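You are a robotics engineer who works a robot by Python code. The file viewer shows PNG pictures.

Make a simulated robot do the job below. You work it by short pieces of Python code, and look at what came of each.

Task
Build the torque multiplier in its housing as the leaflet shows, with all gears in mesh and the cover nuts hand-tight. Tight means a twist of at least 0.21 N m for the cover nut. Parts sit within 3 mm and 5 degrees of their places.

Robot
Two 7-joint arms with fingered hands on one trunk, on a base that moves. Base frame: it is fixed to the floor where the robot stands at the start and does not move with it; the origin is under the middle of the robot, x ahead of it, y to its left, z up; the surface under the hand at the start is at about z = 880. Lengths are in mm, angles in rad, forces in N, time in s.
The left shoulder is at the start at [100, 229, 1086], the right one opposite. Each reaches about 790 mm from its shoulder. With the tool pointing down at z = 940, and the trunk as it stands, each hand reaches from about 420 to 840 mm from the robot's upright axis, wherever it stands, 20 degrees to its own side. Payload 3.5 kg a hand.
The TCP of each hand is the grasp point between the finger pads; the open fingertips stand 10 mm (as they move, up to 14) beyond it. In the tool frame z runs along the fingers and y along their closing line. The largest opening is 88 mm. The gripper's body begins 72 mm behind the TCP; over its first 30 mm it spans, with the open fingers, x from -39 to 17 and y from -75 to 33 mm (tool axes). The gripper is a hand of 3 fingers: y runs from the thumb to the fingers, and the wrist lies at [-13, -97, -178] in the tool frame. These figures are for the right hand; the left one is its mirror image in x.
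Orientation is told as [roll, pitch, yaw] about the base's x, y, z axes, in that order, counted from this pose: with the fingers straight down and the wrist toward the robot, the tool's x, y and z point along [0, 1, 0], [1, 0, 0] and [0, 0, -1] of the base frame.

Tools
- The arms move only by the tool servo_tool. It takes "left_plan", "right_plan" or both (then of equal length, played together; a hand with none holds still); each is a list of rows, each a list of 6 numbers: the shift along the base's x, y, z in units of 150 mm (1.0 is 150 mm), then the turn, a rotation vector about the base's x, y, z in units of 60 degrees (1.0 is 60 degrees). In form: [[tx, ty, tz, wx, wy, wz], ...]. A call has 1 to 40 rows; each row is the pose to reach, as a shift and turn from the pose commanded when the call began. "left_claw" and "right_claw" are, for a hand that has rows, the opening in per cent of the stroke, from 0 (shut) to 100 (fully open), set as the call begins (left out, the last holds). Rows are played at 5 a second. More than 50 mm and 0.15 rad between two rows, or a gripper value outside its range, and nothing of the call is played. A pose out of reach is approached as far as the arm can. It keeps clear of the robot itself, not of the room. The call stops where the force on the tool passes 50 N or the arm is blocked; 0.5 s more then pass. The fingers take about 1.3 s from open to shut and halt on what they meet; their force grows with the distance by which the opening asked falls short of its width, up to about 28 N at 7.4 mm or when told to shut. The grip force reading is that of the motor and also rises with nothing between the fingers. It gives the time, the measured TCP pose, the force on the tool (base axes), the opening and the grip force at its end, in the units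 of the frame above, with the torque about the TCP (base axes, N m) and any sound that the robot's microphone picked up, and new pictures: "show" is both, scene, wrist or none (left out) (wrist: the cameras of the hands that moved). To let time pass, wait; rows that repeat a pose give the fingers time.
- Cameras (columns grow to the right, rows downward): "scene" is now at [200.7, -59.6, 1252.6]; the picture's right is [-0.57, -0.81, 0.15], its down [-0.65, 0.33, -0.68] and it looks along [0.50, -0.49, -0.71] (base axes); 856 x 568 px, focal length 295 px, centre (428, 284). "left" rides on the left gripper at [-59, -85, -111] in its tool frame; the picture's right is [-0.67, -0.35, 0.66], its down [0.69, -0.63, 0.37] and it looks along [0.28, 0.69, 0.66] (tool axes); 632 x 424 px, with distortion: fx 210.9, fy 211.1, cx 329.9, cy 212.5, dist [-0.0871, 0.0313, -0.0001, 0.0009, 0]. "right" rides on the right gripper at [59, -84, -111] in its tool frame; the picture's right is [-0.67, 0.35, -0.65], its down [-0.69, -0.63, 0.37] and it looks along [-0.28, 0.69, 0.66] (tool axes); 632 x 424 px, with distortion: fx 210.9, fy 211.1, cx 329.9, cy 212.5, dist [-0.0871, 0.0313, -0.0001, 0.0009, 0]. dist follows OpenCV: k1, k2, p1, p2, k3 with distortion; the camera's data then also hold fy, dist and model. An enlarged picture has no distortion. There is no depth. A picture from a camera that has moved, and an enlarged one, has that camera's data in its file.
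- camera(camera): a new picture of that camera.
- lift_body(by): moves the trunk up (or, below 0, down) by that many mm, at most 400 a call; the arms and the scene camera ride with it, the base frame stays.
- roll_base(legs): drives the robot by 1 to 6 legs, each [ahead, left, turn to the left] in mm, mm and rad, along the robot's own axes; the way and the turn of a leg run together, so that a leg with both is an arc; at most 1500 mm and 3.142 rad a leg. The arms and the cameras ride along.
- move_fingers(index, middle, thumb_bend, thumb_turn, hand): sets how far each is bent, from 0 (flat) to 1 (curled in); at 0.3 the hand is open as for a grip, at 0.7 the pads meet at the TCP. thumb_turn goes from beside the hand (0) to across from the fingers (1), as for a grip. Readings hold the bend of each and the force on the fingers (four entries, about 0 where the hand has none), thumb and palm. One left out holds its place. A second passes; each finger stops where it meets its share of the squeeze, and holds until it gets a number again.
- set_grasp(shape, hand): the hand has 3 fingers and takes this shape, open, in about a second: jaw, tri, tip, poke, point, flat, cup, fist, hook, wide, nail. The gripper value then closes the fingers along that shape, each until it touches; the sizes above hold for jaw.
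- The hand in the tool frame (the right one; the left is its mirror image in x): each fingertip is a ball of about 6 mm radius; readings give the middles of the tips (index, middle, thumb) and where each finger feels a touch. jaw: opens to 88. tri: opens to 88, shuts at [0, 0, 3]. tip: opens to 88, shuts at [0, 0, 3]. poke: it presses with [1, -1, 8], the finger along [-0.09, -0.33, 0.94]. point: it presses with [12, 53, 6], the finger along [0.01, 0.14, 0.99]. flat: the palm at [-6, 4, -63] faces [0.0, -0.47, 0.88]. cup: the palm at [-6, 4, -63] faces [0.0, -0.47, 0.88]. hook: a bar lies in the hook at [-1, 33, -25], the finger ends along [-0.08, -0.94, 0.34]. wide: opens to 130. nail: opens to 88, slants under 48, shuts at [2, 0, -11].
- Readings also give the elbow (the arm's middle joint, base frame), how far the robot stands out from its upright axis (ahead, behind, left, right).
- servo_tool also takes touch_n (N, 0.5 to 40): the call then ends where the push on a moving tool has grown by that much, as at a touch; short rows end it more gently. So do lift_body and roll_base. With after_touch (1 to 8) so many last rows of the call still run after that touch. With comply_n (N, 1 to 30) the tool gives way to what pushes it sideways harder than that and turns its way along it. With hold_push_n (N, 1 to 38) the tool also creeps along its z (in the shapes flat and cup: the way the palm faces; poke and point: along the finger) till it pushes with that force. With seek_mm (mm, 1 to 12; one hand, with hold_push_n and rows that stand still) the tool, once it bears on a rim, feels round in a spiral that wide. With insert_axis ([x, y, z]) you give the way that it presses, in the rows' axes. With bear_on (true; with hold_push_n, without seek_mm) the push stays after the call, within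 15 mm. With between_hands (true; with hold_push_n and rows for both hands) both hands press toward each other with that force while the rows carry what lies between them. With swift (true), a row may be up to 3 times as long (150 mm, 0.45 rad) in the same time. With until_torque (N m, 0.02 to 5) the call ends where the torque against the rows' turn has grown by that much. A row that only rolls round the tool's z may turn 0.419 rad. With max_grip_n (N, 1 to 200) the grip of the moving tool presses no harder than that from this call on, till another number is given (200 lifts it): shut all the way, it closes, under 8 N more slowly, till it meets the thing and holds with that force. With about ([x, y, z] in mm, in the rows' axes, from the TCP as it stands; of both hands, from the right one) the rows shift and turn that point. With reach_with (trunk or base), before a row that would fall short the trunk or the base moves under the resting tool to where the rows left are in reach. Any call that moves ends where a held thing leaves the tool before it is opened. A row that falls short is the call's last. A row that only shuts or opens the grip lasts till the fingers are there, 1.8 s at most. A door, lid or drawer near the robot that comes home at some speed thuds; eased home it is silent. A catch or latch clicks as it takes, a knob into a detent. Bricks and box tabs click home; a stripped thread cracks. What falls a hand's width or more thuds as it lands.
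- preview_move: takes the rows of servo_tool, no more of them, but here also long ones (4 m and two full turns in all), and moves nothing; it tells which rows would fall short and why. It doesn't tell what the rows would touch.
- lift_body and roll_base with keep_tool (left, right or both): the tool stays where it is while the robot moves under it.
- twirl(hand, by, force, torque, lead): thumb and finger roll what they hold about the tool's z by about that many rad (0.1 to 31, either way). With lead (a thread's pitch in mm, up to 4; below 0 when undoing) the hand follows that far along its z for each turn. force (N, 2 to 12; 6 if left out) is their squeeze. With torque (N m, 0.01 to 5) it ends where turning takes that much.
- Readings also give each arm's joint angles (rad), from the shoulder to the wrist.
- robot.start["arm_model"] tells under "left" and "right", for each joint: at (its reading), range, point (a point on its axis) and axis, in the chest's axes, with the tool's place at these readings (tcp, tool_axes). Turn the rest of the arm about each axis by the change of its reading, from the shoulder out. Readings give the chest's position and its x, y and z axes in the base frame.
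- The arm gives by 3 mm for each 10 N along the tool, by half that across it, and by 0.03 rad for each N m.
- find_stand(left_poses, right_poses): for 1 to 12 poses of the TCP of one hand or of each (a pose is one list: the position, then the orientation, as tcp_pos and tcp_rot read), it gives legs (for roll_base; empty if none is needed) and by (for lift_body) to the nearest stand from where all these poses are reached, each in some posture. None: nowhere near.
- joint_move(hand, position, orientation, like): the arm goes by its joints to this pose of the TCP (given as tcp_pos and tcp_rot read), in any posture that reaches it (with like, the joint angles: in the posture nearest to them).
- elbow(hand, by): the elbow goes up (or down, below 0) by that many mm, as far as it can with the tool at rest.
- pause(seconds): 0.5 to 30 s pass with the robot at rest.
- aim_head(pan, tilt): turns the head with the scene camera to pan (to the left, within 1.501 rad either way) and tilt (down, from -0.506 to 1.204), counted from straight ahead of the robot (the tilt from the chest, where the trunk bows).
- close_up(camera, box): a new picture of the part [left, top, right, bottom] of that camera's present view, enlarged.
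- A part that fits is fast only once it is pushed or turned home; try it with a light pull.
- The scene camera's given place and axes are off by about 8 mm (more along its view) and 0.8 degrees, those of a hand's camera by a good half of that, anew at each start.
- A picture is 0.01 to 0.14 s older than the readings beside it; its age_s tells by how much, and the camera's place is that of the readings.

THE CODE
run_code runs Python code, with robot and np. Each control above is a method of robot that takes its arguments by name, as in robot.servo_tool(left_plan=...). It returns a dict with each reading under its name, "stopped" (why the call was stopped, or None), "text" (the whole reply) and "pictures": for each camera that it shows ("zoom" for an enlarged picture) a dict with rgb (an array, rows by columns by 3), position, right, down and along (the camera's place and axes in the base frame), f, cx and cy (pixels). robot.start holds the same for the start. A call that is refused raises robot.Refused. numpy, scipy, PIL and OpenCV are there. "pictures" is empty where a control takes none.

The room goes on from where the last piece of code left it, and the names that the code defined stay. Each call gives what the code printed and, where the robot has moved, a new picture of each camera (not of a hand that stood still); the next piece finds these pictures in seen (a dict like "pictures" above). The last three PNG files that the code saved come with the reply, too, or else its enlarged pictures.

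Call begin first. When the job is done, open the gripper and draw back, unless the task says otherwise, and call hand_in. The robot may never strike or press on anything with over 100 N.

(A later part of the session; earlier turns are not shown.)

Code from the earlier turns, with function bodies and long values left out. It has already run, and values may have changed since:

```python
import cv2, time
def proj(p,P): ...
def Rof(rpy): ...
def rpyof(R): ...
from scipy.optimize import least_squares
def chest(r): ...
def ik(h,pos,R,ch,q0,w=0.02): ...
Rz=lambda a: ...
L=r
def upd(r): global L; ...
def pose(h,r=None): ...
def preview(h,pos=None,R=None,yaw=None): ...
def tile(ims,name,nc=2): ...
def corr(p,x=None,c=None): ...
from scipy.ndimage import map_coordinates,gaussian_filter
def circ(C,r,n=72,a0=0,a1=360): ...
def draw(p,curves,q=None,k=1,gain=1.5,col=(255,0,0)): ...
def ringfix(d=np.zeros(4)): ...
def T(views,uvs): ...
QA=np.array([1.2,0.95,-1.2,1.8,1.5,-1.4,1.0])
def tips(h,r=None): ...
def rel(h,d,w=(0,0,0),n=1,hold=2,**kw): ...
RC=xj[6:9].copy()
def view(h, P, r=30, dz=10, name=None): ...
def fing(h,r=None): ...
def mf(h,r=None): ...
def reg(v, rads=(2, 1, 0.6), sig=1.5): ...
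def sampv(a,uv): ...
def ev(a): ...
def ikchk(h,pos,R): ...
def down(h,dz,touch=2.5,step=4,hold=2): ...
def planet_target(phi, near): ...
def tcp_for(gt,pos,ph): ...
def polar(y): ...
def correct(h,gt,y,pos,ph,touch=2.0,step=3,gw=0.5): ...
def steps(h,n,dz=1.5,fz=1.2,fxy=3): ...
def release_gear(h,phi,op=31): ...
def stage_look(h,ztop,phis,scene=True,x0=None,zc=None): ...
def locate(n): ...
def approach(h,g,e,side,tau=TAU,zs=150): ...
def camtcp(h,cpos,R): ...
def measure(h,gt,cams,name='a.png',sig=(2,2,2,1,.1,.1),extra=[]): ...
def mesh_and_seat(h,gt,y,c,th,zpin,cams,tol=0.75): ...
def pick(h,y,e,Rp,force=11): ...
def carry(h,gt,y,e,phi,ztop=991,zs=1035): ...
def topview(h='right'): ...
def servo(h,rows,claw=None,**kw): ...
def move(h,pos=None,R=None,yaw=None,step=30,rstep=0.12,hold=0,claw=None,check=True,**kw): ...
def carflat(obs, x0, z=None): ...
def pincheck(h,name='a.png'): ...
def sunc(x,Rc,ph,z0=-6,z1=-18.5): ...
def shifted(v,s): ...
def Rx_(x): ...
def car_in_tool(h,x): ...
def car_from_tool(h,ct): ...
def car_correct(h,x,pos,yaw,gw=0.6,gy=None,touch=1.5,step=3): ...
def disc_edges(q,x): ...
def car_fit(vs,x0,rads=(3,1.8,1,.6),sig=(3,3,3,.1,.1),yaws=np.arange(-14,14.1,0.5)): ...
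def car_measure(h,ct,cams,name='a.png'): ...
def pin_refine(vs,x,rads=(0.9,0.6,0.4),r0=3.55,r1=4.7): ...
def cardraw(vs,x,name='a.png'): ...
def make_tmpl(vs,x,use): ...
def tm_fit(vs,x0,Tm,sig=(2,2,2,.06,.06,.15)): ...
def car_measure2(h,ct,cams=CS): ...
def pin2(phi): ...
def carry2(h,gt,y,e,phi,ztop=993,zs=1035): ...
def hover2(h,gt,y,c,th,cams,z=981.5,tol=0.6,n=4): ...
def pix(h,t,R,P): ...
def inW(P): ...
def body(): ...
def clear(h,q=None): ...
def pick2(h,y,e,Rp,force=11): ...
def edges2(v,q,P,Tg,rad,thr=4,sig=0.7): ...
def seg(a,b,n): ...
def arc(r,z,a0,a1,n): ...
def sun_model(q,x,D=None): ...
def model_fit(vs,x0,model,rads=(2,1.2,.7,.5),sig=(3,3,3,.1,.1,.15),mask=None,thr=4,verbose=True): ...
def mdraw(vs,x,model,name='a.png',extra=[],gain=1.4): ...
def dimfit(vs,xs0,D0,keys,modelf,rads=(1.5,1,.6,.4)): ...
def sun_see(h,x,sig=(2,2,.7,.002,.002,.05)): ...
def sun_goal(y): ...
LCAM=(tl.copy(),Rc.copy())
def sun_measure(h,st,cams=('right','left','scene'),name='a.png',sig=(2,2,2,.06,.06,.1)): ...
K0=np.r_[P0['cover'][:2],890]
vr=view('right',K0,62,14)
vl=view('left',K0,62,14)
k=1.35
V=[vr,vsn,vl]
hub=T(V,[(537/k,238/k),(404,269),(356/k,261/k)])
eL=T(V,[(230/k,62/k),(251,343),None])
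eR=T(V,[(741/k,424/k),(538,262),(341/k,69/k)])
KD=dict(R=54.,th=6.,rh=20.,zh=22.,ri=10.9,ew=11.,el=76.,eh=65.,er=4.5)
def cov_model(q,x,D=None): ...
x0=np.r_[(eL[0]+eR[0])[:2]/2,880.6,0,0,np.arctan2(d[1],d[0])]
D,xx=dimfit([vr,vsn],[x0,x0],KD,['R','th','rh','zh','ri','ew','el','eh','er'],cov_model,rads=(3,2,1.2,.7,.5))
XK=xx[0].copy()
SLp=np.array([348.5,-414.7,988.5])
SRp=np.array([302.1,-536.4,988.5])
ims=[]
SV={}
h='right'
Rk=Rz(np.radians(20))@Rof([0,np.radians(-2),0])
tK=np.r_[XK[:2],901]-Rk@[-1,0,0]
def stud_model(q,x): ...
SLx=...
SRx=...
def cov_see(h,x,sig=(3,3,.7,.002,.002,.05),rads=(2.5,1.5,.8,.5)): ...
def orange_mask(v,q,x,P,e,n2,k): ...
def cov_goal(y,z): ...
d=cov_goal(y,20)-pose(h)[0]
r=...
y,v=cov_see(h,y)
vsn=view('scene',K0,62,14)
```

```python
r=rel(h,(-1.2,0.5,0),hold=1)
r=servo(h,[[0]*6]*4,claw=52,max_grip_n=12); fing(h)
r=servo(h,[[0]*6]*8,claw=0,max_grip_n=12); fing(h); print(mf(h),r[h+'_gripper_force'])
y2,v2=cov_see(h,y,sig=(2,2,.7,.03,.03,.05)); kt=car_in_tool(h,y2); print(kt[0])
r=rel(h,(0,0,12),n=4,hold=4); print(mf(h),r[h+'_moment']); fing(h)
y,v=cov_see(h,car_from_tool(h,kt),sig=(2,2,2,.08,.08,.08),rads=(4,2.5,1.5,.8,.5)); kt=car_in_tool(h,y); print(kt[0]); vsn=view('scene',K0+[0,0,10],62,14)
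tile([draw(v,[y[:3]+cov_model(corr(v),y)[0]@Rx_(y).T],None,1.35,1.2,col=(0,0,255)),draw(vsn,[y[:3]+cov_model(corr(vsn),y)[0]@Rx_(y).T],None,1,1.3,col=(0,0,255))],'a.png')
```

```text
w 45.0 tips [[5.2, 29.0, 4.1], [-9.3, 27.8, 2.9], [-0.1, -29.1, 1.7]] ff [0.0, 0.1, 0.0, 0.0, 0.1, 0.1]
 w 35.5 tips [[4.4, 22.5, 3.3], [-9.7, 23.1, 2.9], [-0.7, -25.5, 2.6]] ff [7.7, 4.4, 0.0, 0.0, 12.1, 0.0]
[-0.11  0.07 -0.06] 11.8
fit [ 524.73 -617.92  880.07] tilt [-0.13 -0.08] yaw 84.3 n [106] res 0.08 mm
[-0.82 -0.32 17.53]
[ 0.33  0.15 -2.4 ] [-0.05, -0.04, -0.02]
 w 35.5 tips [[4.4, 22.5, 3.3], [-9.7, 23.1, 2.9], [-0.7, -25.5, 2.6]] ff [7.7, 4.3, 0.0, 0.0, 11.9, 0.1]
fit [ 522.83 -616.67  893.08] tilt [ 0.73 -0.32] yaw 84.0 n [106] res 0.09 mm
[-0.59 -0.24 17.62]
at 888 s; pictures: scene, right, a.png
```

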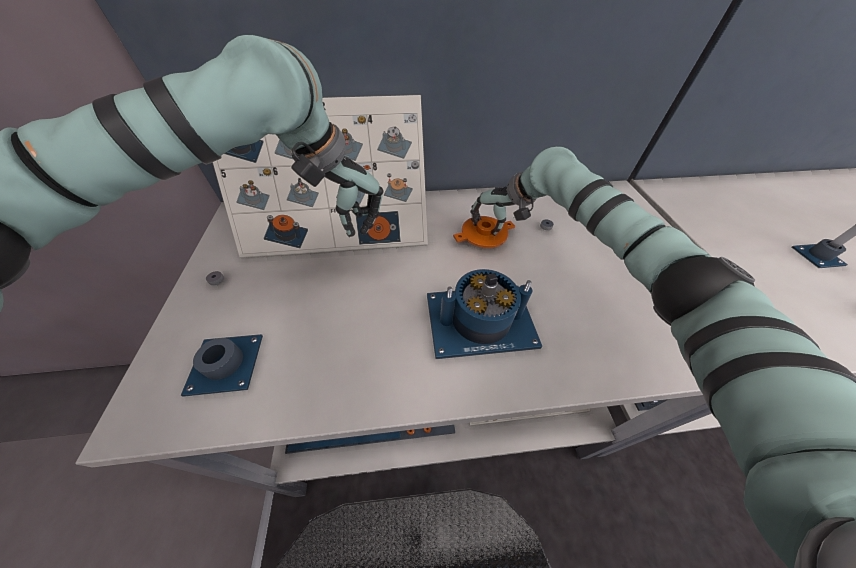

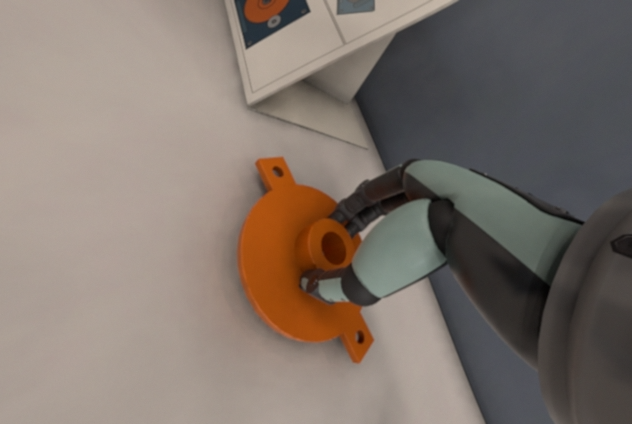

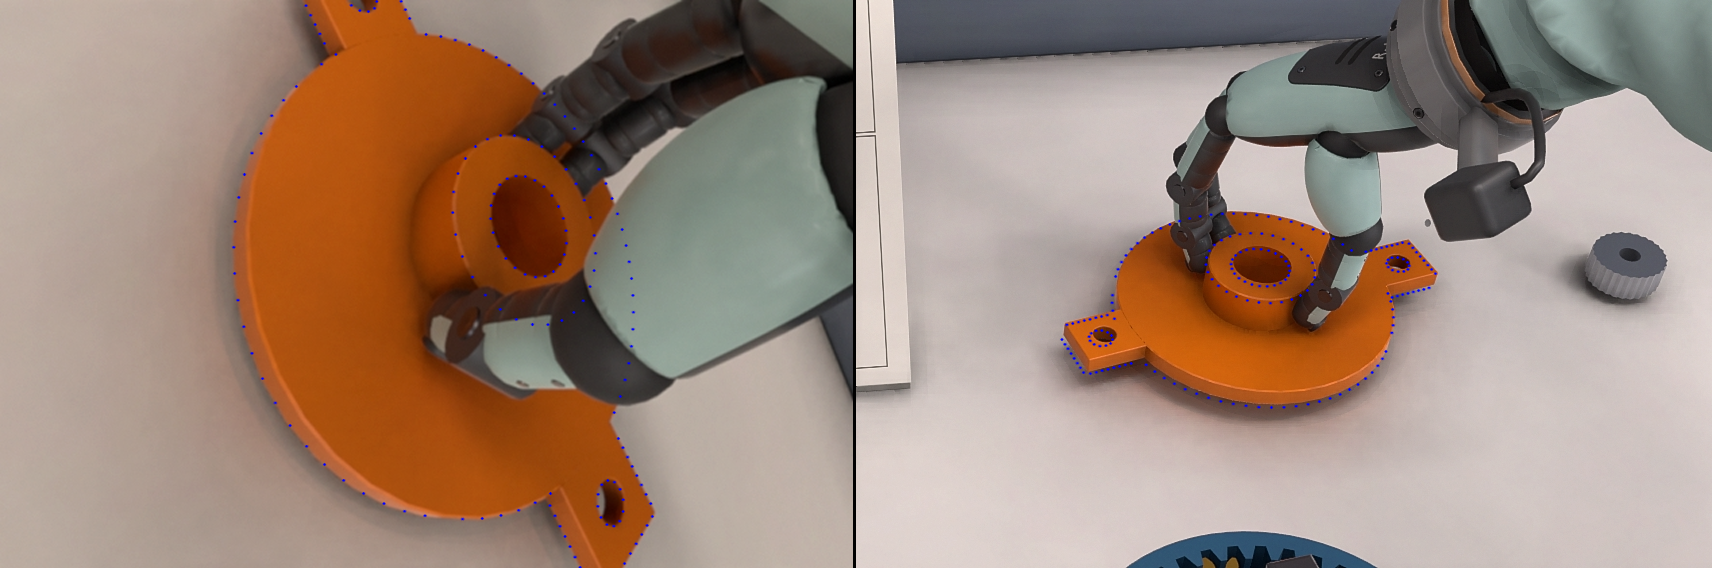

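```python
KC=np.array([325.3,-475.4]); KY=np.radians(69.18)
t,Rt=tcp_for(kt,np.r_[KC,1036],KY); print(t,rpyof(Rt)); ikchk(h,t,Rt)
p=pose(h)[0]; r=move(h,[p[0]-15,p[1]+5,t[2]],step=12); r=move(h,t,Rt,step=14,rstep=0.05,hold=1); r=down(h,14); fing(h); clear(h)
PP=np.r_[circ([325.3,-475.4,1000],56,12)[0],[SLx[:3],SRx[:3]]]
for cp in ([420,-370,1095],[400,-350,1095],[370,-340,1090],[420,-390,1100]):
    for yw in (-90,-105,-120):
        for pi_ in (0,10):
            Rc=Rz(np.radians(yw))@Rof([0,np.radians(pi_),0]); tl=camtcp('left',cp,Rc); q,er,m=ik('left',tl,Rc,chest(L),QA,w=0.1); u=pix('left',tl,Rc,PP)
            if er<0.1 and u[:,0].max()<640 and u[:,1].min()>-10: print(cp,yw,pi_,tl.round(),'d %.0f'%np.linalg.norm(tl[:2]-KC),'m %.2f el %.2f'%(m,q[3]),u.min(0).round(),u.max(0).round())
```

```text
[ 324.96 -474.59 1053.61] [-0.01 -0.03  0.09]
ik [ 1.36  1.32 -0.92  2.29  1.66 -1.46  1.32] 0.01 margin 0.22 elbow [  31.11 -703.72 1194.88]
 w 33.4 tips [[4.4, 22.5, 3.3], [-8.9, 21.9, 3.7], [0.5, -24.8, 2.6]] ff [7.6, 4.5, 0.1, 0.1, 11.7, 0.0]
 arm axis to work 233 mm, lowest z 1165 elbow [ 319. -468. 1178.] wrist [ 416. -201. 1219.]
[420, -370, 1095] -105 0 [ 456. -467.  984.] d 131 m 0.62 el 0.96 [355.  -8.] [550. 148.]
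[420, -370, 1095] -120 0 [ 429. -473.  984.] d 104 m 0.54 el 0.85 [320.  48.] [460. 181.]
[420, -370, 1095] -120 10 [ 440. -455.  971.] d 116 m 0.54 el 0.82 [290.  12.] [430. 155.]
[400, -350, 1095] -105 0 [ 436. -447.  984.] d 114 m 0.71 el 1.18 [328.  36.] [475. 167.]
[400, -350, 1095] -105 10 [ 441. -427.  971.] d 125 m 0.71 el 1.14 [299.  -3.] [445. 140.]
[400, -350, 1095] -120 0 [ 409. -453.  984.] d 87 m 0.64 el 1.10 [299.  79.] [416. 202.]
[400, -350, 1095] -120 10 [ 420. -435.  971.] d 103 m 0.65 el 1.07 [268.  46.] [387. 179.]
[370, -340, 1090] -90 0 [ 429. -424.  979.] d 116 m 0.86 el 1.45 [329.  20.] [485. 167.]
[370, -340, 1090] -105 0 [ 406. -437.  979.] d 89 m 0.78 el 1.36 [300.  67.] [426. 197.]
[370, -340, 1090] -105 10 [ 411. -417.  966.] d 104 m 0.78 el 1.33 [270.  32.] [397. 173.]
[370, -340, 1090] -120 0 [ 379. -443.  979.] d 63 m 0.70 el 1.29 [276. 108.] [382. 235.]
[370, -340, 1090] -120 10 [ 390. -425.  966.] d 82 m 0.72 el 1.27 [246.  78.] [354. 212.]
[420, -390, 1100] -120 0 [ 429. -493.  989.] d 105 m 0.46 el 0.68 [339.  43.] [506. 188.]
[420, -390, 1100] -120 10 [ 440. -475.  976.] d 114 m 0.44 el 0.62 [310.   7.] [471. 161.]
at 896 s; pictures: scene, right
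```

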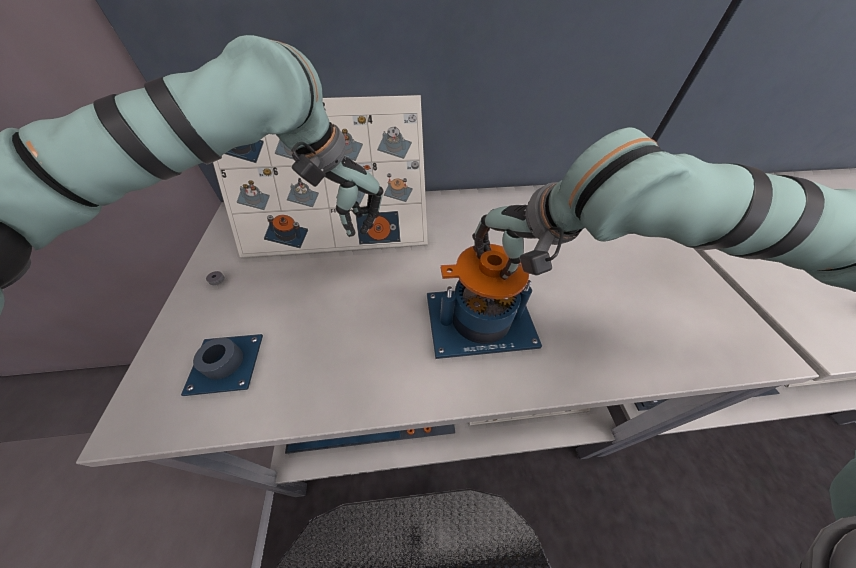

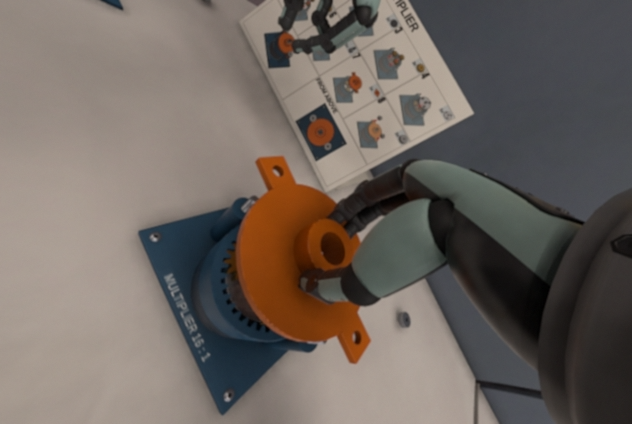

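```python
Rc=Rz(np.radians(-105))@Rof([0,0,0]); tl=camtcp('left',[422,-358,1092],Rc); print(tl)
r=move('left',tl+[15,50,40],Rc,step=20); r=move('left',tl,Rc,step=10,hold=3,touch_n=3); LCAM2=(tl.copy(),Rc.copy()); clear('left')
def orng(v):
    g=v.setdefault('_g',gaussian_filter(v['rgb'].astype(float),(.7,.7,0))); return (g[...,0]-g[...,2])/(g.sum(2)+20)
RP,RN,_=ringfix()[0]; print(RP.shape)
def fixed_model(q):
    E=[(RP,np.cross([0,0,1],RN))]
    for S in (SLx,SRx):
        P,Tg=stud_model(q,S); E.append((P+S[:3],Tg)); P,Tg=arc(11.0,RC[2],0,2*np.pi*23/24,24); E.append((P+[S[0],S[1],0],Tg))
    return np.vstack([e_[0] for e_ in E]),np.vstack([e_[1] for e_ in E])
def hidden(q,P,xk,mar=2):
    # is the ray camera->P cut by the cover plate?
    c=q['position']; s=(xk[2]+3-c[2])/(P[:,2]-c[2]); X=(c+(P-c)*s[:,None]-xk[:3])@Rx_(xk); hit=(np.hypot(X[:,0],X[:,1])<57+mar)|((abs(X[:,0])<80+mar)&(abs(X[:,1])<14+mar))
    return hit&(P[:,2]<xk[2]+3)
def reg2(v,xk,s0=np.zeros(3),rads=(2,1.2,.7,.5),sig=1.2):
    q0=corr(v); s=np.array(s0,float); o=orng(v)
    for rad in rads:
        q=dict(q0,position=q0['position']+s); P,Tg=fixed_model(q); e,n2,ok,k=edges2(v,q,P,Tg,rad); ok&=~hidden(q,P,xk); P,e,n2,k=P[ok],e[ok],n2[ok],k[ok]
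        def f(s):
            r=((proj(dict(q0,position=q0['position']+s),P)-e)*n2).sum(1)/k/.2; c_=max(1,rad*1.5); return np.r_[np.sign(r)*np.sqrt(np.log1p((r/c_)**2))*c_,(s-s0)/sig]
        s=least_squares(f,s,max_nfev=20).x
    w=dict(v); w['position']=np.array(v['position'])+s; w['shift']=s; w['nreg']=int(ok.sum()); return w
KD0=dict(KD)
def setscale(s):
    for k_ in KD0: KD[k_]=KD0[k_]*s
setscale(0.988)
def cov_measure(h,kt,cams=('right','left','scene'),name='a.png',rads=(3,1.8,1,.6),sig=(2,2,2,.05,.05,.05)):
    x=car_from_tool(h,kt); vs=[reg2(view(cn,np.r_[KC,(x[2]+975)/2],66,(x[2]-975)/2+8),x) for cn in cams]
    y=model_fit(vs,x,cov_model,sig=sig,rads=rads,mask=orange_mask); print('  shifts',*[(v['shift'],v['nreg']) for v in vs],'cost %.3f'%model_fit.cost)
    ims=[]
    for v in vs:
        q=corr(v); kk=1 if v['cam']=='scene' else 1.35; P=fixed_model(q)[0]; im=draw(v,[P[~hidden(q,P,y)]],None,kk,1.3)
        for u_,v_ in proj(q,y[:3]+cov_model(q,y)[0]@Rx_(y).T)*kk: cv2.circle(im,(int((u_-.5)*16),int((v_-.5)*16)),12,(0,255,255),-1,cv2.LINE_AA,4)
        ims.append(im)
    tile(ims,name); cov_measure.vs=vs; return car_in_tool(h,y),y
kt,y=cov_measure(h,kt)
for s in (0.98,0.99,1.0): setscale(s); model_fit(cov_measure.vs,y,cov_model,rads=(1,.6),mask=orange_mask); print(s,model_fit.cost)
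setscale(0.988)
```

```text
[ 457.53 -454.9   980.9 ]
 arm axis to work 229 mm, lowest z 1119 elbow [ 434.  227. 1119.] wrist [ 623.   14. 1159.]
(216, 3)
fit [ 325.74 -472.94 1023.61] tilt [0.82 0.32] yaw 68.7 n [98, 17, 104] res 0.11 mm
  shifts (array([0.09, 0.03, 0.5 ]), 73) (array([-1.12,  0.08,  0.92]), 159) (array([-0.16, -0.27, -0.22]), 195) cost 0.228
fit [ 325.34 -472.58 1024.24] tilt [0.36 0.33] yaw 68.3 n [98, 15, 106] res 0.13 mm
0.98 0.30961876053912357
fit [ 325.86 -473.01 1023.43] tilt [0.89 0.37] yaw 68.8 n [98, 17, 105] res 0.11 mm
0.99 0.22172937402303755
fit [ 326.54 -473.54 1022.37] tilt [1.12 0.71] yaw 68.9 n [97, 7, 97] res 0.10 mm
1.0 0.26754878181665603
at 901 s; pictures: scene, left, a.png
```

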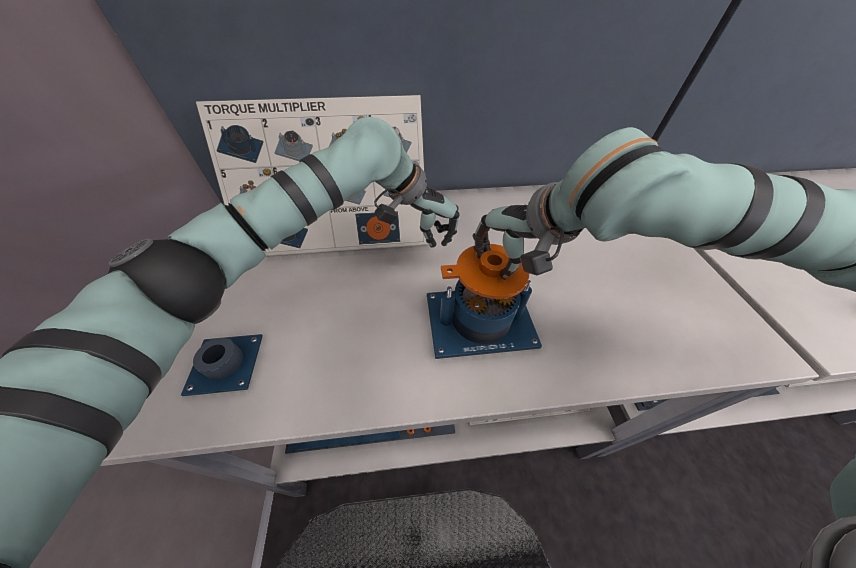

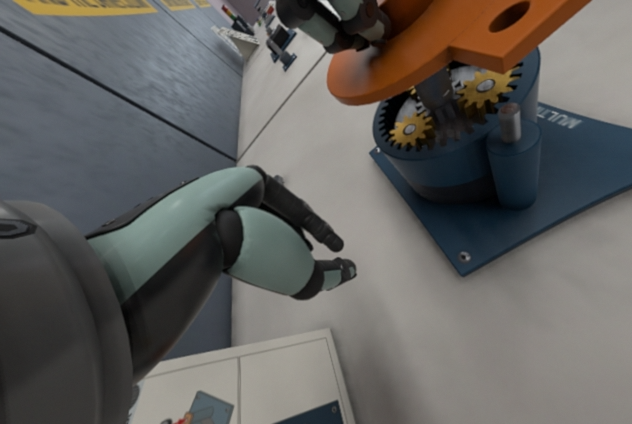

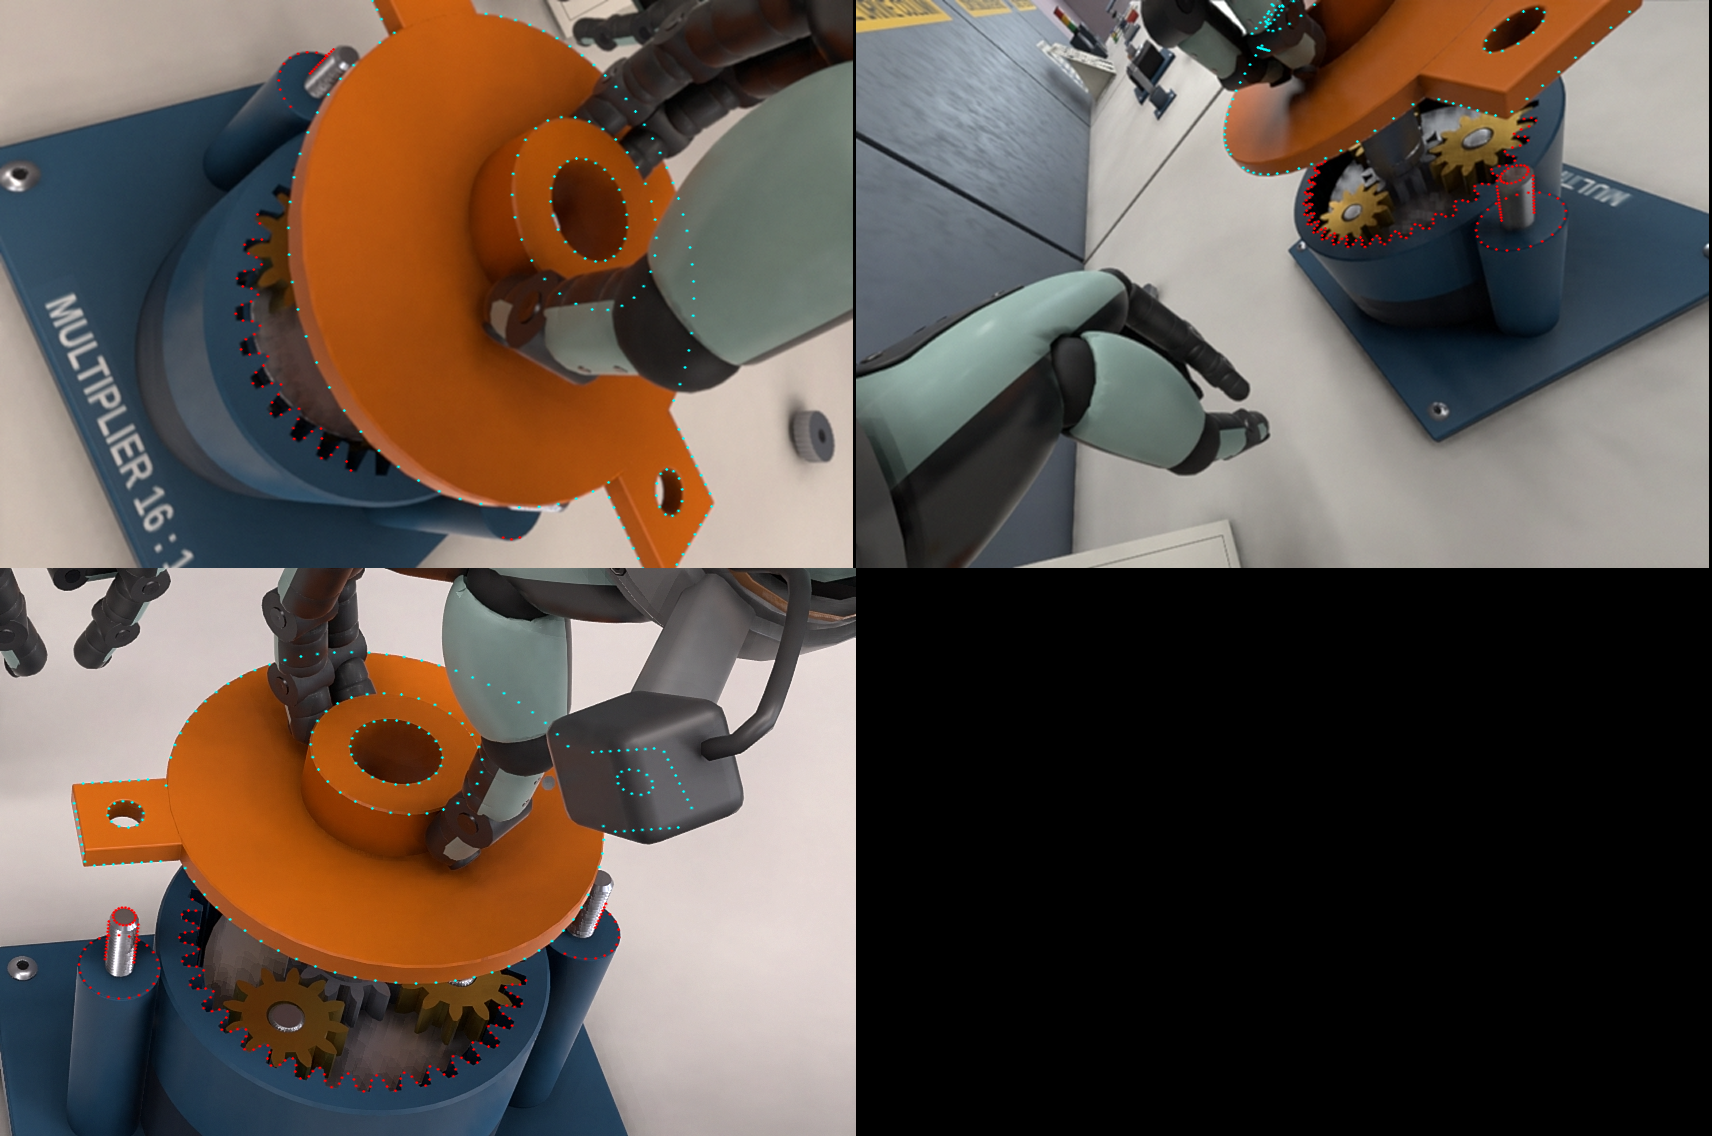

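```python
KC=np.array([325.15,-475.25]); setscale(0.99)
r=car_correct(h,y,np.r_[KC,1014],KY,gw=0.7,gy=0.9,step=2.5); kt,y=cov_measure(h,kt); off=y[:2]-KC; print('  off',off)
if np.linalg.norm(off)<1.6:
    for i in range(4):
        r=car_correct(h,y,np.r_[KC,999.3],KY,gw=0.7,gy=0.9,step=2); kt,y=cov_measure(h,kt); off=y[:2]-KC; print('  off',off)
        if (np.linalg.norm(off)<0.5 and abs(np.degrees(y[5]-KY))<0.4) or r['stopped']: break
```

```text
correct [-0.65 -2.14 -9.6 ] [-0.57 -0.22  0.4 ]
  -> None [-0.02 -0.18 -2.28] 33.9
fit [ 325.51 -475.59 1015.29] tilt [0.22 0.24] yaw 69.2 n [98, 31, 104] res 0.10 mm
  shifts (array([ 0.54, -0.11,  0.68]), 62) (array([-1.13,  0.12,  0.83]), 138) (array([ 0.04, -0.37, -0.43]), 169) cost 0.206
  off [ 0.36 -0.34]
correct [ -0.4    0.38 -15.99] [-0.16 -0.17 -0.04]
  -> None [-0.24 -0.1  -2.36] 33.9
fit [ 325.07 -474.62  998.25] tilt [ 0.22 -0.13] yaw 69.1 n [94, 54, 104] res 0.11 mm
  shifts (array([ 0.48, -1.13, -0.73]), 25) (array([-1.24,  0.01,  0.69]), 70) (array([ 0.05, -0.36, -0.28]), 107) cost 0.226
  off [-0.08  0.63]
correct [ 0.1  -0.58  1.05] [-0.15  0.09  0.04]
  -> None [ 0.14 -0.13 -2.18] 33.9
fit [ 324.92 -475.91  998.88] tilt [-0.09  0.14] yaw 69.1 n [95, 53, 106] res 0.12 mm
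  shifts (array([ 1.06, -0.87, -1.46]), 23) (array([-1.28,  0.09,  0.75]), 83) (array([ 0.06, -0.38, -0.42]), 110) cost 0.256
  off [-0.23 -0.66]
correct [0.2  0.64 0.42] [ 0.06 -0.1   0.03]
  -> None [ 0.11  0.   -2.07] 33.9
fit [ 325.25 -476.09  999.58] tilt [-0.11  0.21] yaw 69.1 n [93, 55, 103] res 0.12 mm
  shifts (array([-0.19, -0.76,  0.2 ]), 37) (array([-1.17,  0.16,  0.91]), 64) (array([ 0.15, -0.55, -0.61]), 118) cost 0.248
  off [ 0.1  -0.84]
correct [-0.14  0.82 -0.28] [ 0.08 -0.15  0.05]
  -> None [ 0.07  0.06 -2.29] 32.9
fit [ 326.48 -474.71  999.1 ] tilt [-0.23 -0.39] yaw 69.9 n [90, 52, 102] res 0.11 mm
  shifts (array([ 0.29, -0.33, -0.55]), 31) (array([-1.38,  0.06,  0.74]), 79) (array([-0.06, -0.4 , -0.28]), 112) cost 0.237
  off [1.33 0.54]
at 909 s; pictures: scene, right, a.png
```

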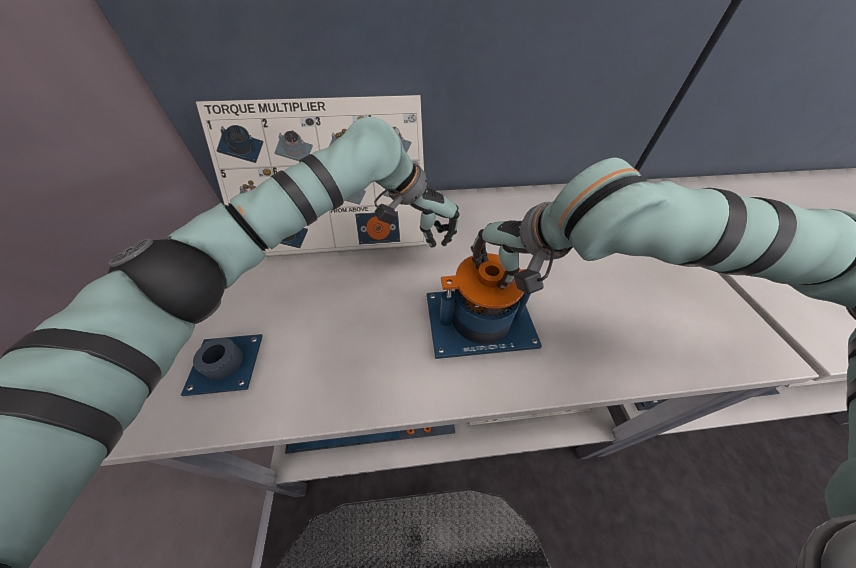

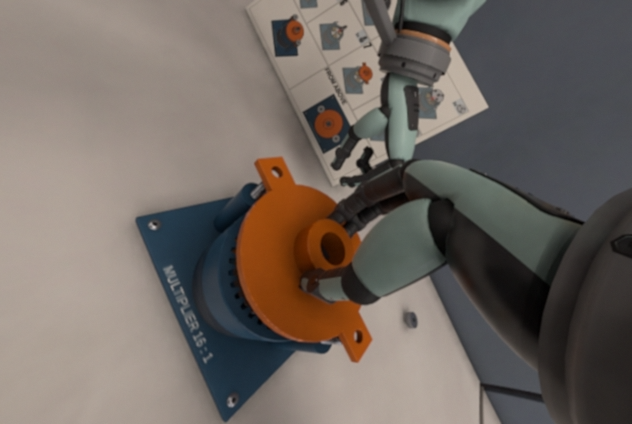

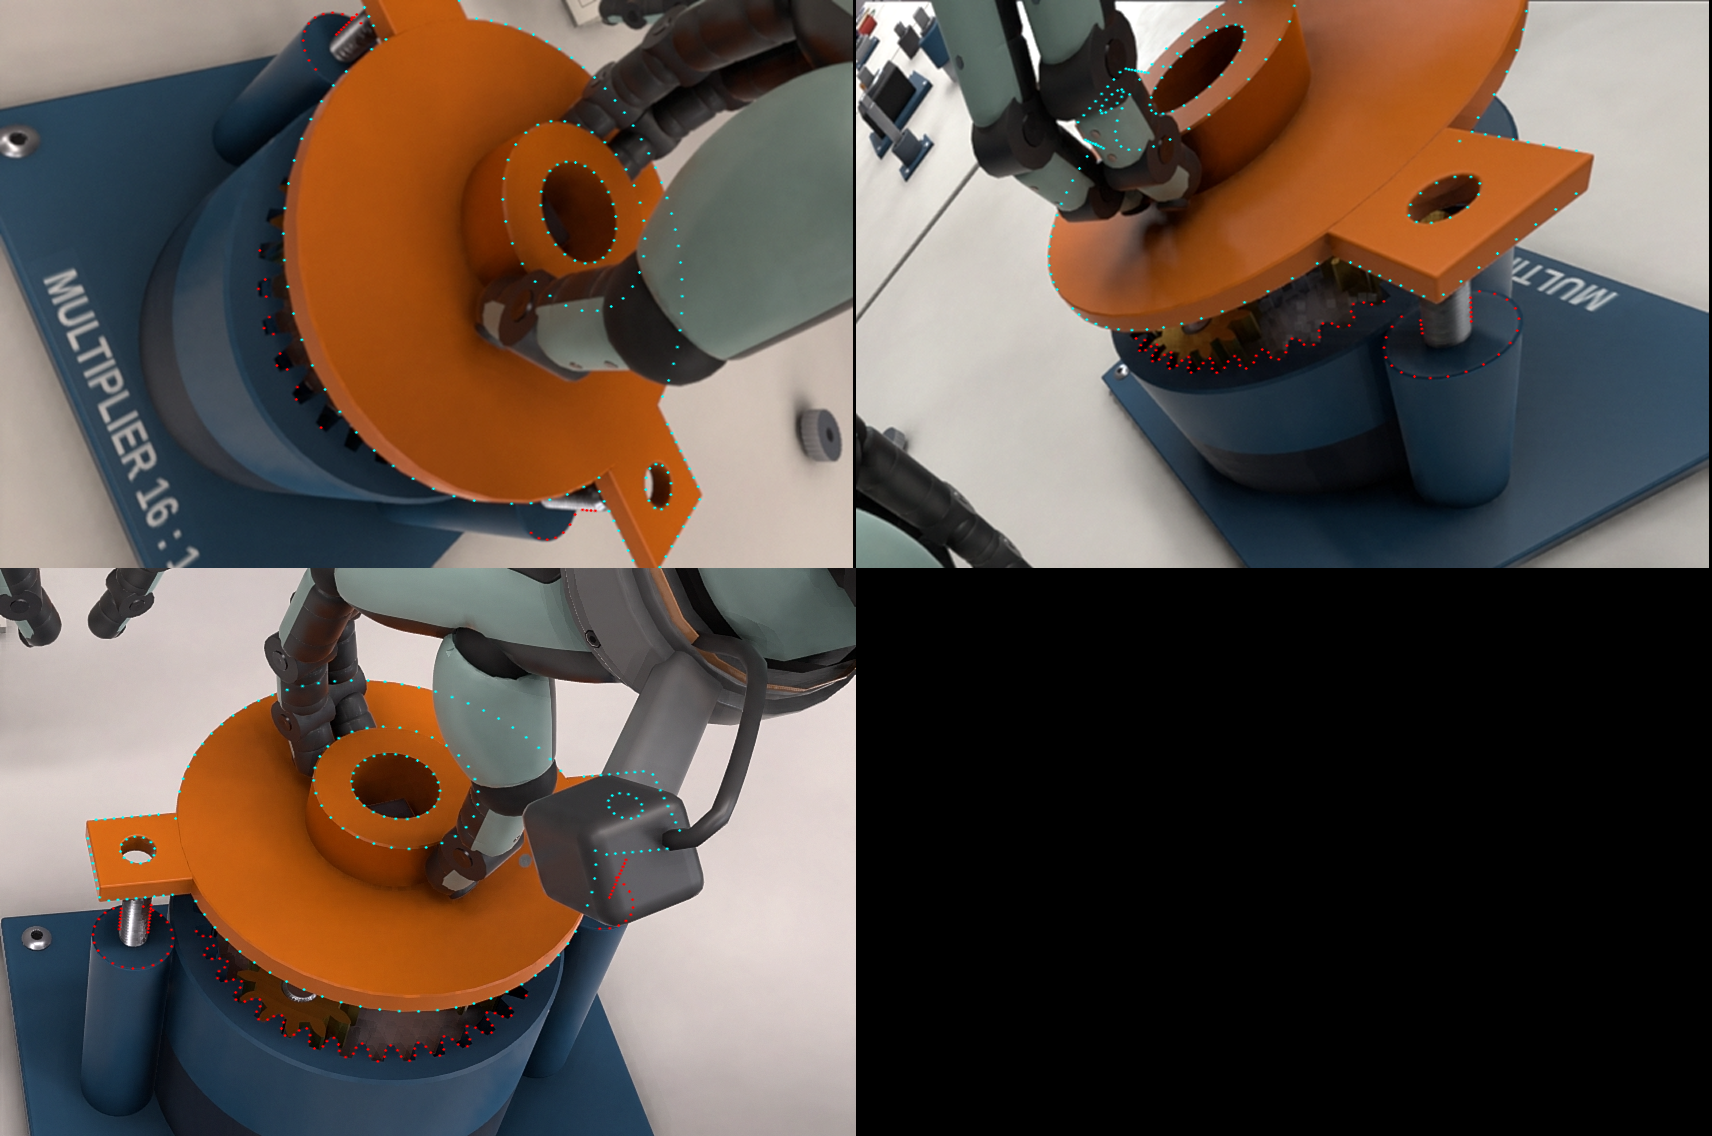

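```python
for i in range(10):
    off=y[:2]-KC; dy=KY-y[5]; dz=-1.6 if (np.linalg.norm(off)<1.5) else 0
    r=rel(h,(-0.7*off[0],-0.7*off[1],dz),(-0.4*y[3],-0.4*y[4],0.7*dy),hold=3); F=mf(h)
    kt,y=cov_measure(h,kt,rads=(2,1,.6)); print('  >>',i,'off',y[:2]-KC,'z %.1f'%y[2],'F',F,r[h+'_moment'])
    if F[2]>-0.6 or np.linalg.norm(F[:2])>3 or y[2]<986: break
```

```text
fit [ 325.28 -475.41  998.52] tilt [ 0.2  -0.64] yaw 69.5 n [87, 51, 97] res 0.11 mm
  shifts (array([ 0.36, -1.38,  0.13]), 20) (array([-1.3 ,  0.01,  0.65]), 72) (array([ 0.07, -0.34, -0.37]), 99) cost 0.218
  >> 0 off [ 0.13 -0.16] z 998.5 F [ 0.21 -0.03 -2.16] [0.02, 0.01, -0.01]
fit [ 325.01 -473.89  996.16] tilt [ 0.14 -0.29] yaw 69.1 n [87, 48, 104] res 0.12 mm
  shifts (array([ 0.59, -0.95, -0.62]), 19) (array([-1.33, -0.  ,  0.63]), 73) (array([-0.09, -0.27, -0.16]), 94) cost 0.246
  >> 1 off [-0.14  1.36] z 996.2 F [-0.01  0.37 -2.48] [0.02, 0.07, -0.04]
fit [ 325.59 -475.18  995.59] tilt [-0.22 -0.55] yaw 69.3 n [57, 49, 102] res 0.11 mm
  shifts (array([0.35, 0.97, 2.6 ]), 15) (array([-1.26,  0.02,  0.71]), 55) (array([-0.03, -0.38, -0.28]), 84) cost 0.299
  >> 2 off [0.44 0.07] z 995.6 F [-0.2  -0.07 -2.07] [-0.03, 0.02, 0.03]
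fit [ 325.16 -475.03  994.2 ] tilt [-0.42 -0.9 ] yaw 69.5 n [46, 51, 93] res 0.12 mm
  shifts (array([-0.31,  1.48,  2.88]), 13) (array([-1.53, -0.12,  0.51]), 63) (array([ 0.07, -0.42, -0.38]), 87) cost 0.308
  >> 3 off [0.01 0.22] z 994.2 F [ 0.33  0.02 -2.2 ] [0.03, 0.01, 0.04]
fit [ 325.27 -475.06  991.39] tilt [ 0.17 -0.19] yaw 68.9 n [55, 51, 106] res 0.13 mm
  shifts (array([-0.17,  1.3 ,  2.21]), 10) (array([-1.8 , -0.71, -0.22]), 54) (array([-0.12, -0.26, -0.03]), 71) cost 0.310
  >> 4 off [0.12 0.19] z 991.4 F [ 0.07 -0.48 -2.49] [0.06, -0.03, -0.01]
fit [ 325.61 -475.4   989.62] tilt [0.28 0.05] yaw 68.8 n [63, 49, 106] res 0.12 mm
  shifts (array([-0.14,  1.04,  1.39]), 13) (array([-1.88, -0.87, -0.46]), 37) (array([-0.01, -0.33, -0.22]), 70) cost 0.308
  >> 5 off [ 0.46 -0.15] z 989.6 F [-0.39  0.41 -2.33] [0.0, 0.03, 0.01]
fit [ 324.87 -475.77  988.21] tilt [0.46 0.14] yaw 69.4 n [63, 47, 98] res 0.11 mm
  shifts (array([-1.11,  1.46,  0.86]), 11) (array([-2.05, -0.9 , -0.52]), 31) (array([ 0.1 , -0.5 , -0.51]), 63) cost 0.301
  >> 6 off [-0.28 -0.52] z 988.2 F [ 0.32  0.53 -2.08] [0.02, -0.01, 0.02]
fit [ 325.   -474.07  986.78] tilt [1.63 0.18] yaw 70.5 n [36, 24, 88] res 0.16 mm
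  shifts (array([ 0.54, -2.15,  0.14]), 9) (array([-1.89, -0.7 , -0.23]), 32) (array([-0.01,  0.14,  0.42]), 12) cost 0.412
  >> 7 off [-0.15  1.18] z 986.8 F [ 0.96 -0.62 -2.3 ] [0.05, -0.04, 0.02]
fit [ 325.37 -475.69  984.71] tilt [-1.05  0.4 ] yaw 68.6 n [89, 31, 106] res 0.13 mm
  shifts (array([ 1.41, -0.94, -0.96]), 24) (array([-1.68, -0.42,  0.23]), 50) (array([-0.21, -0.11,  0.12]), 54) cost 0.289
  >> 8 off [ 0.22 -0.44] z 984.7 F [ 0.45 -0.14 -2.13] [-0.03, -0.01, 0.03]
at 917 s; pictures: scene, right, a.png
```

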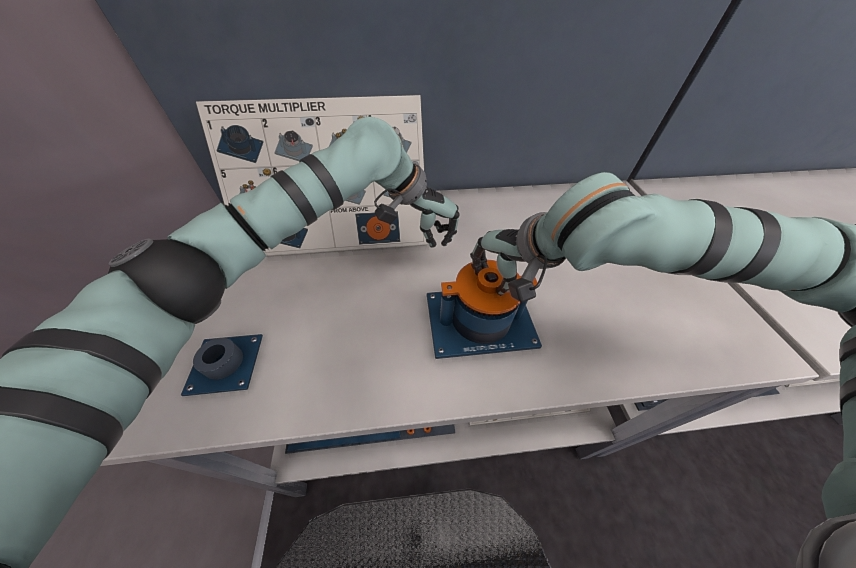

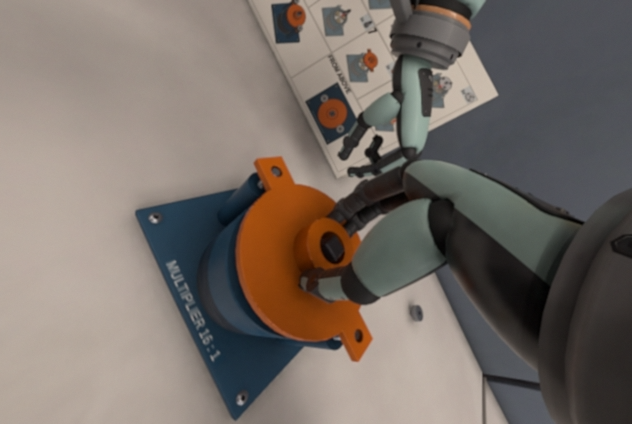

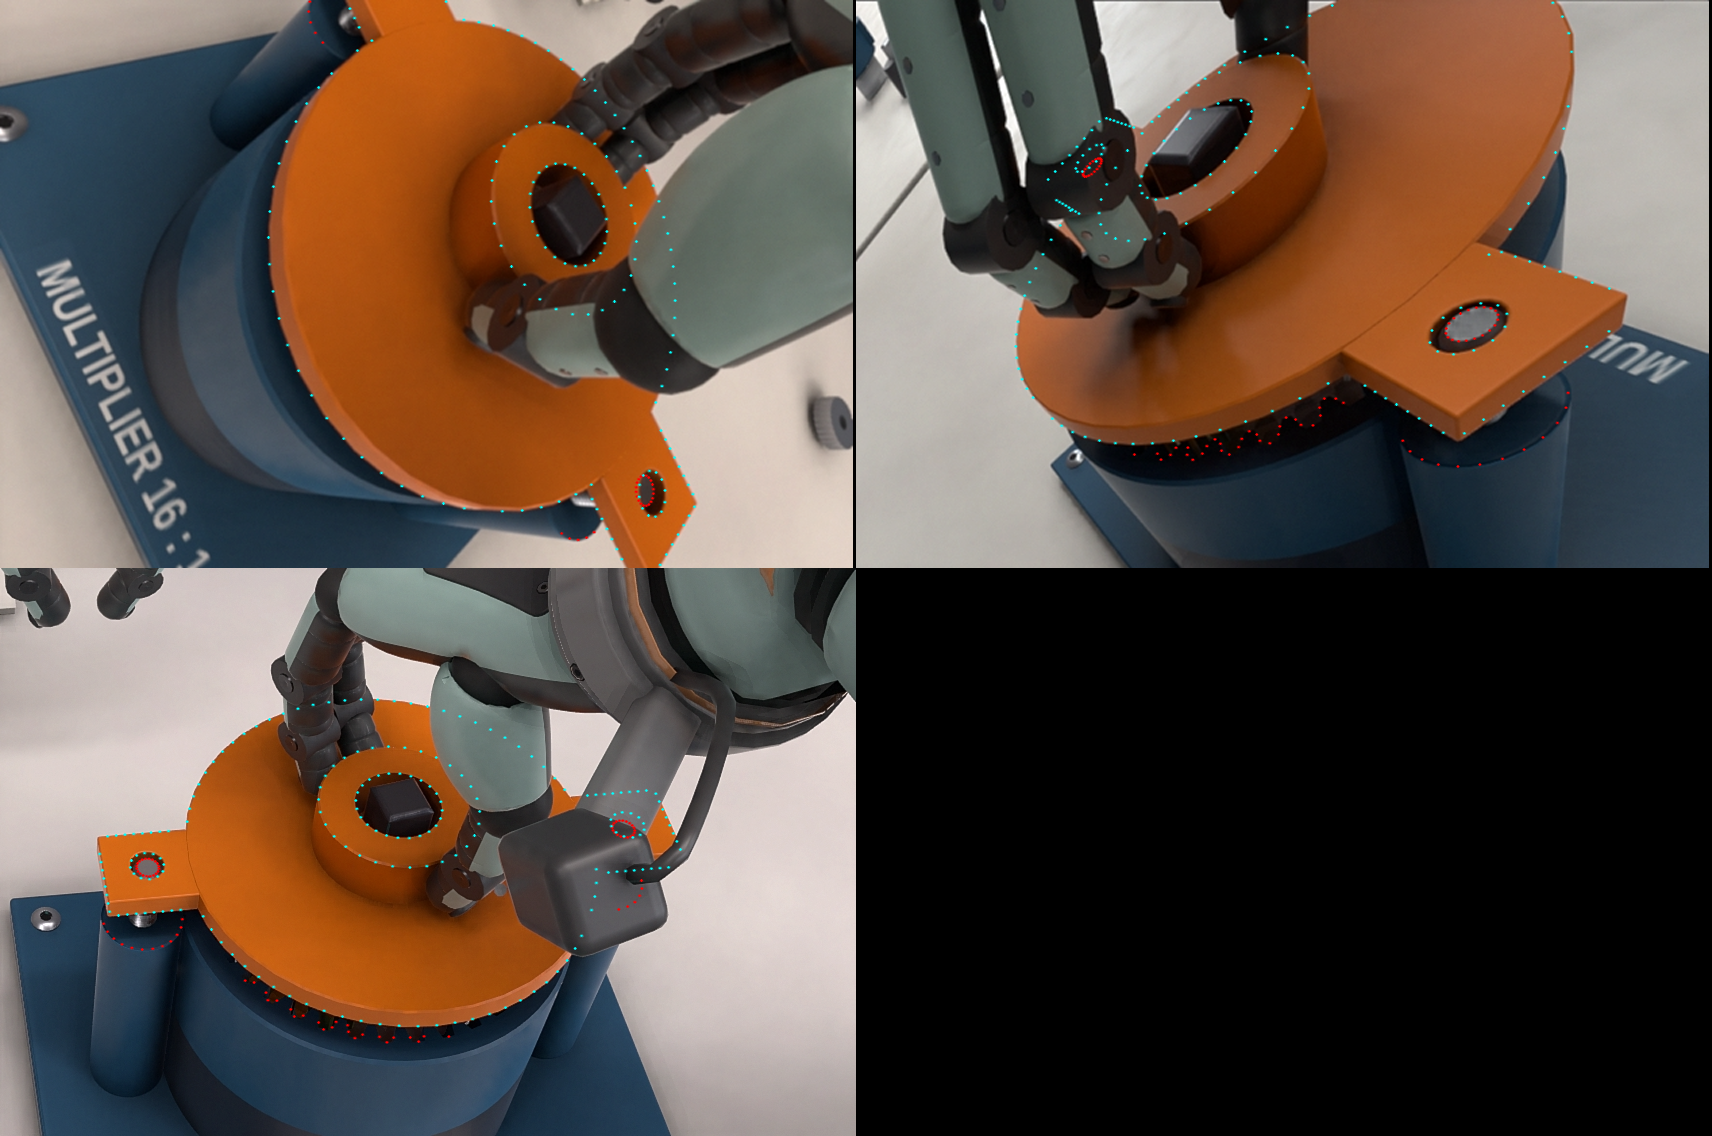

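```python
F=mf(h)
for i in range(13):
    r=rel(h,(0.25*F[0]*(abs(F[0])>0.6),0.25*F[1]*(abs(F[1])>0.6),-1.8),hold=3); F=mf(h); print(r[h+'_tcp_pos'],F,r[h+'_moment'],r[h+'_gripper_width'])
    if F[2]>0.8 or np.linalg.norm(F[:2])>4: break
kt,y=cov_measure(h,kt,rads=(2,1,.6))
```

```text
[326.0, -474.4, 1000.1] [-0.59  0.01 -1.92] [0.01, 0.01, 0.09] 33.4
[326.2, -475.7, 999.3] [-1.01  0.19 -1.8 ] [0.01, -0.02, 0.09] 33.4
[325.6, -475.1, 997.0] [-1.15  0.26 -1.68] [-0.02, 0.02, 0.09] 33.4
[324.4, -476.1, 996.0] [ 0.6  -0.17 -2.32] [0.01, -0.02, 0.05] 33.1
[324.7, -475.4, 993.4] [ 1.28 -0.2  -1.78] [0.06, -0.05, 0.04] 33.2
[324.4, -475.2, 990.6] [ 0.38  0.42 -1.91] [0.02, 0.03, 0.04] 33.2
[325.5, -474.7, 989.3] [-0.91  0.23 -2.07] [0.0, 0.0, 0.03] 33.2
[324.4, -473.7, 989.3] [ 0.85 -0.29 -2.17] [0.01, -0.03, 0.06] 33.2
[324.8, -474.4, 985.6] [ 0.84 -0.55 -1.51] [-0.03, -0.04, 0.05] 33.2
[325.3, -474.4, 984.9] [ 0.62 -0.13  1.78] [-0.01, -0.05, 0.06] 33.3
fit [ 324.87 -475.09  968.15] tilt [-0.18 -0.19] yaw 68.8 n [50, 20, 80] res 0.12 mm
  shifts (array([-0.96,  0.56,  1.53]), 39) (array([-0.27,  0.49,  1.88]), 43) (array([-0.49, -0.19,  0.41]), 33) cost 0.300
at 926 s; pictures: scene, right, a.png
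```

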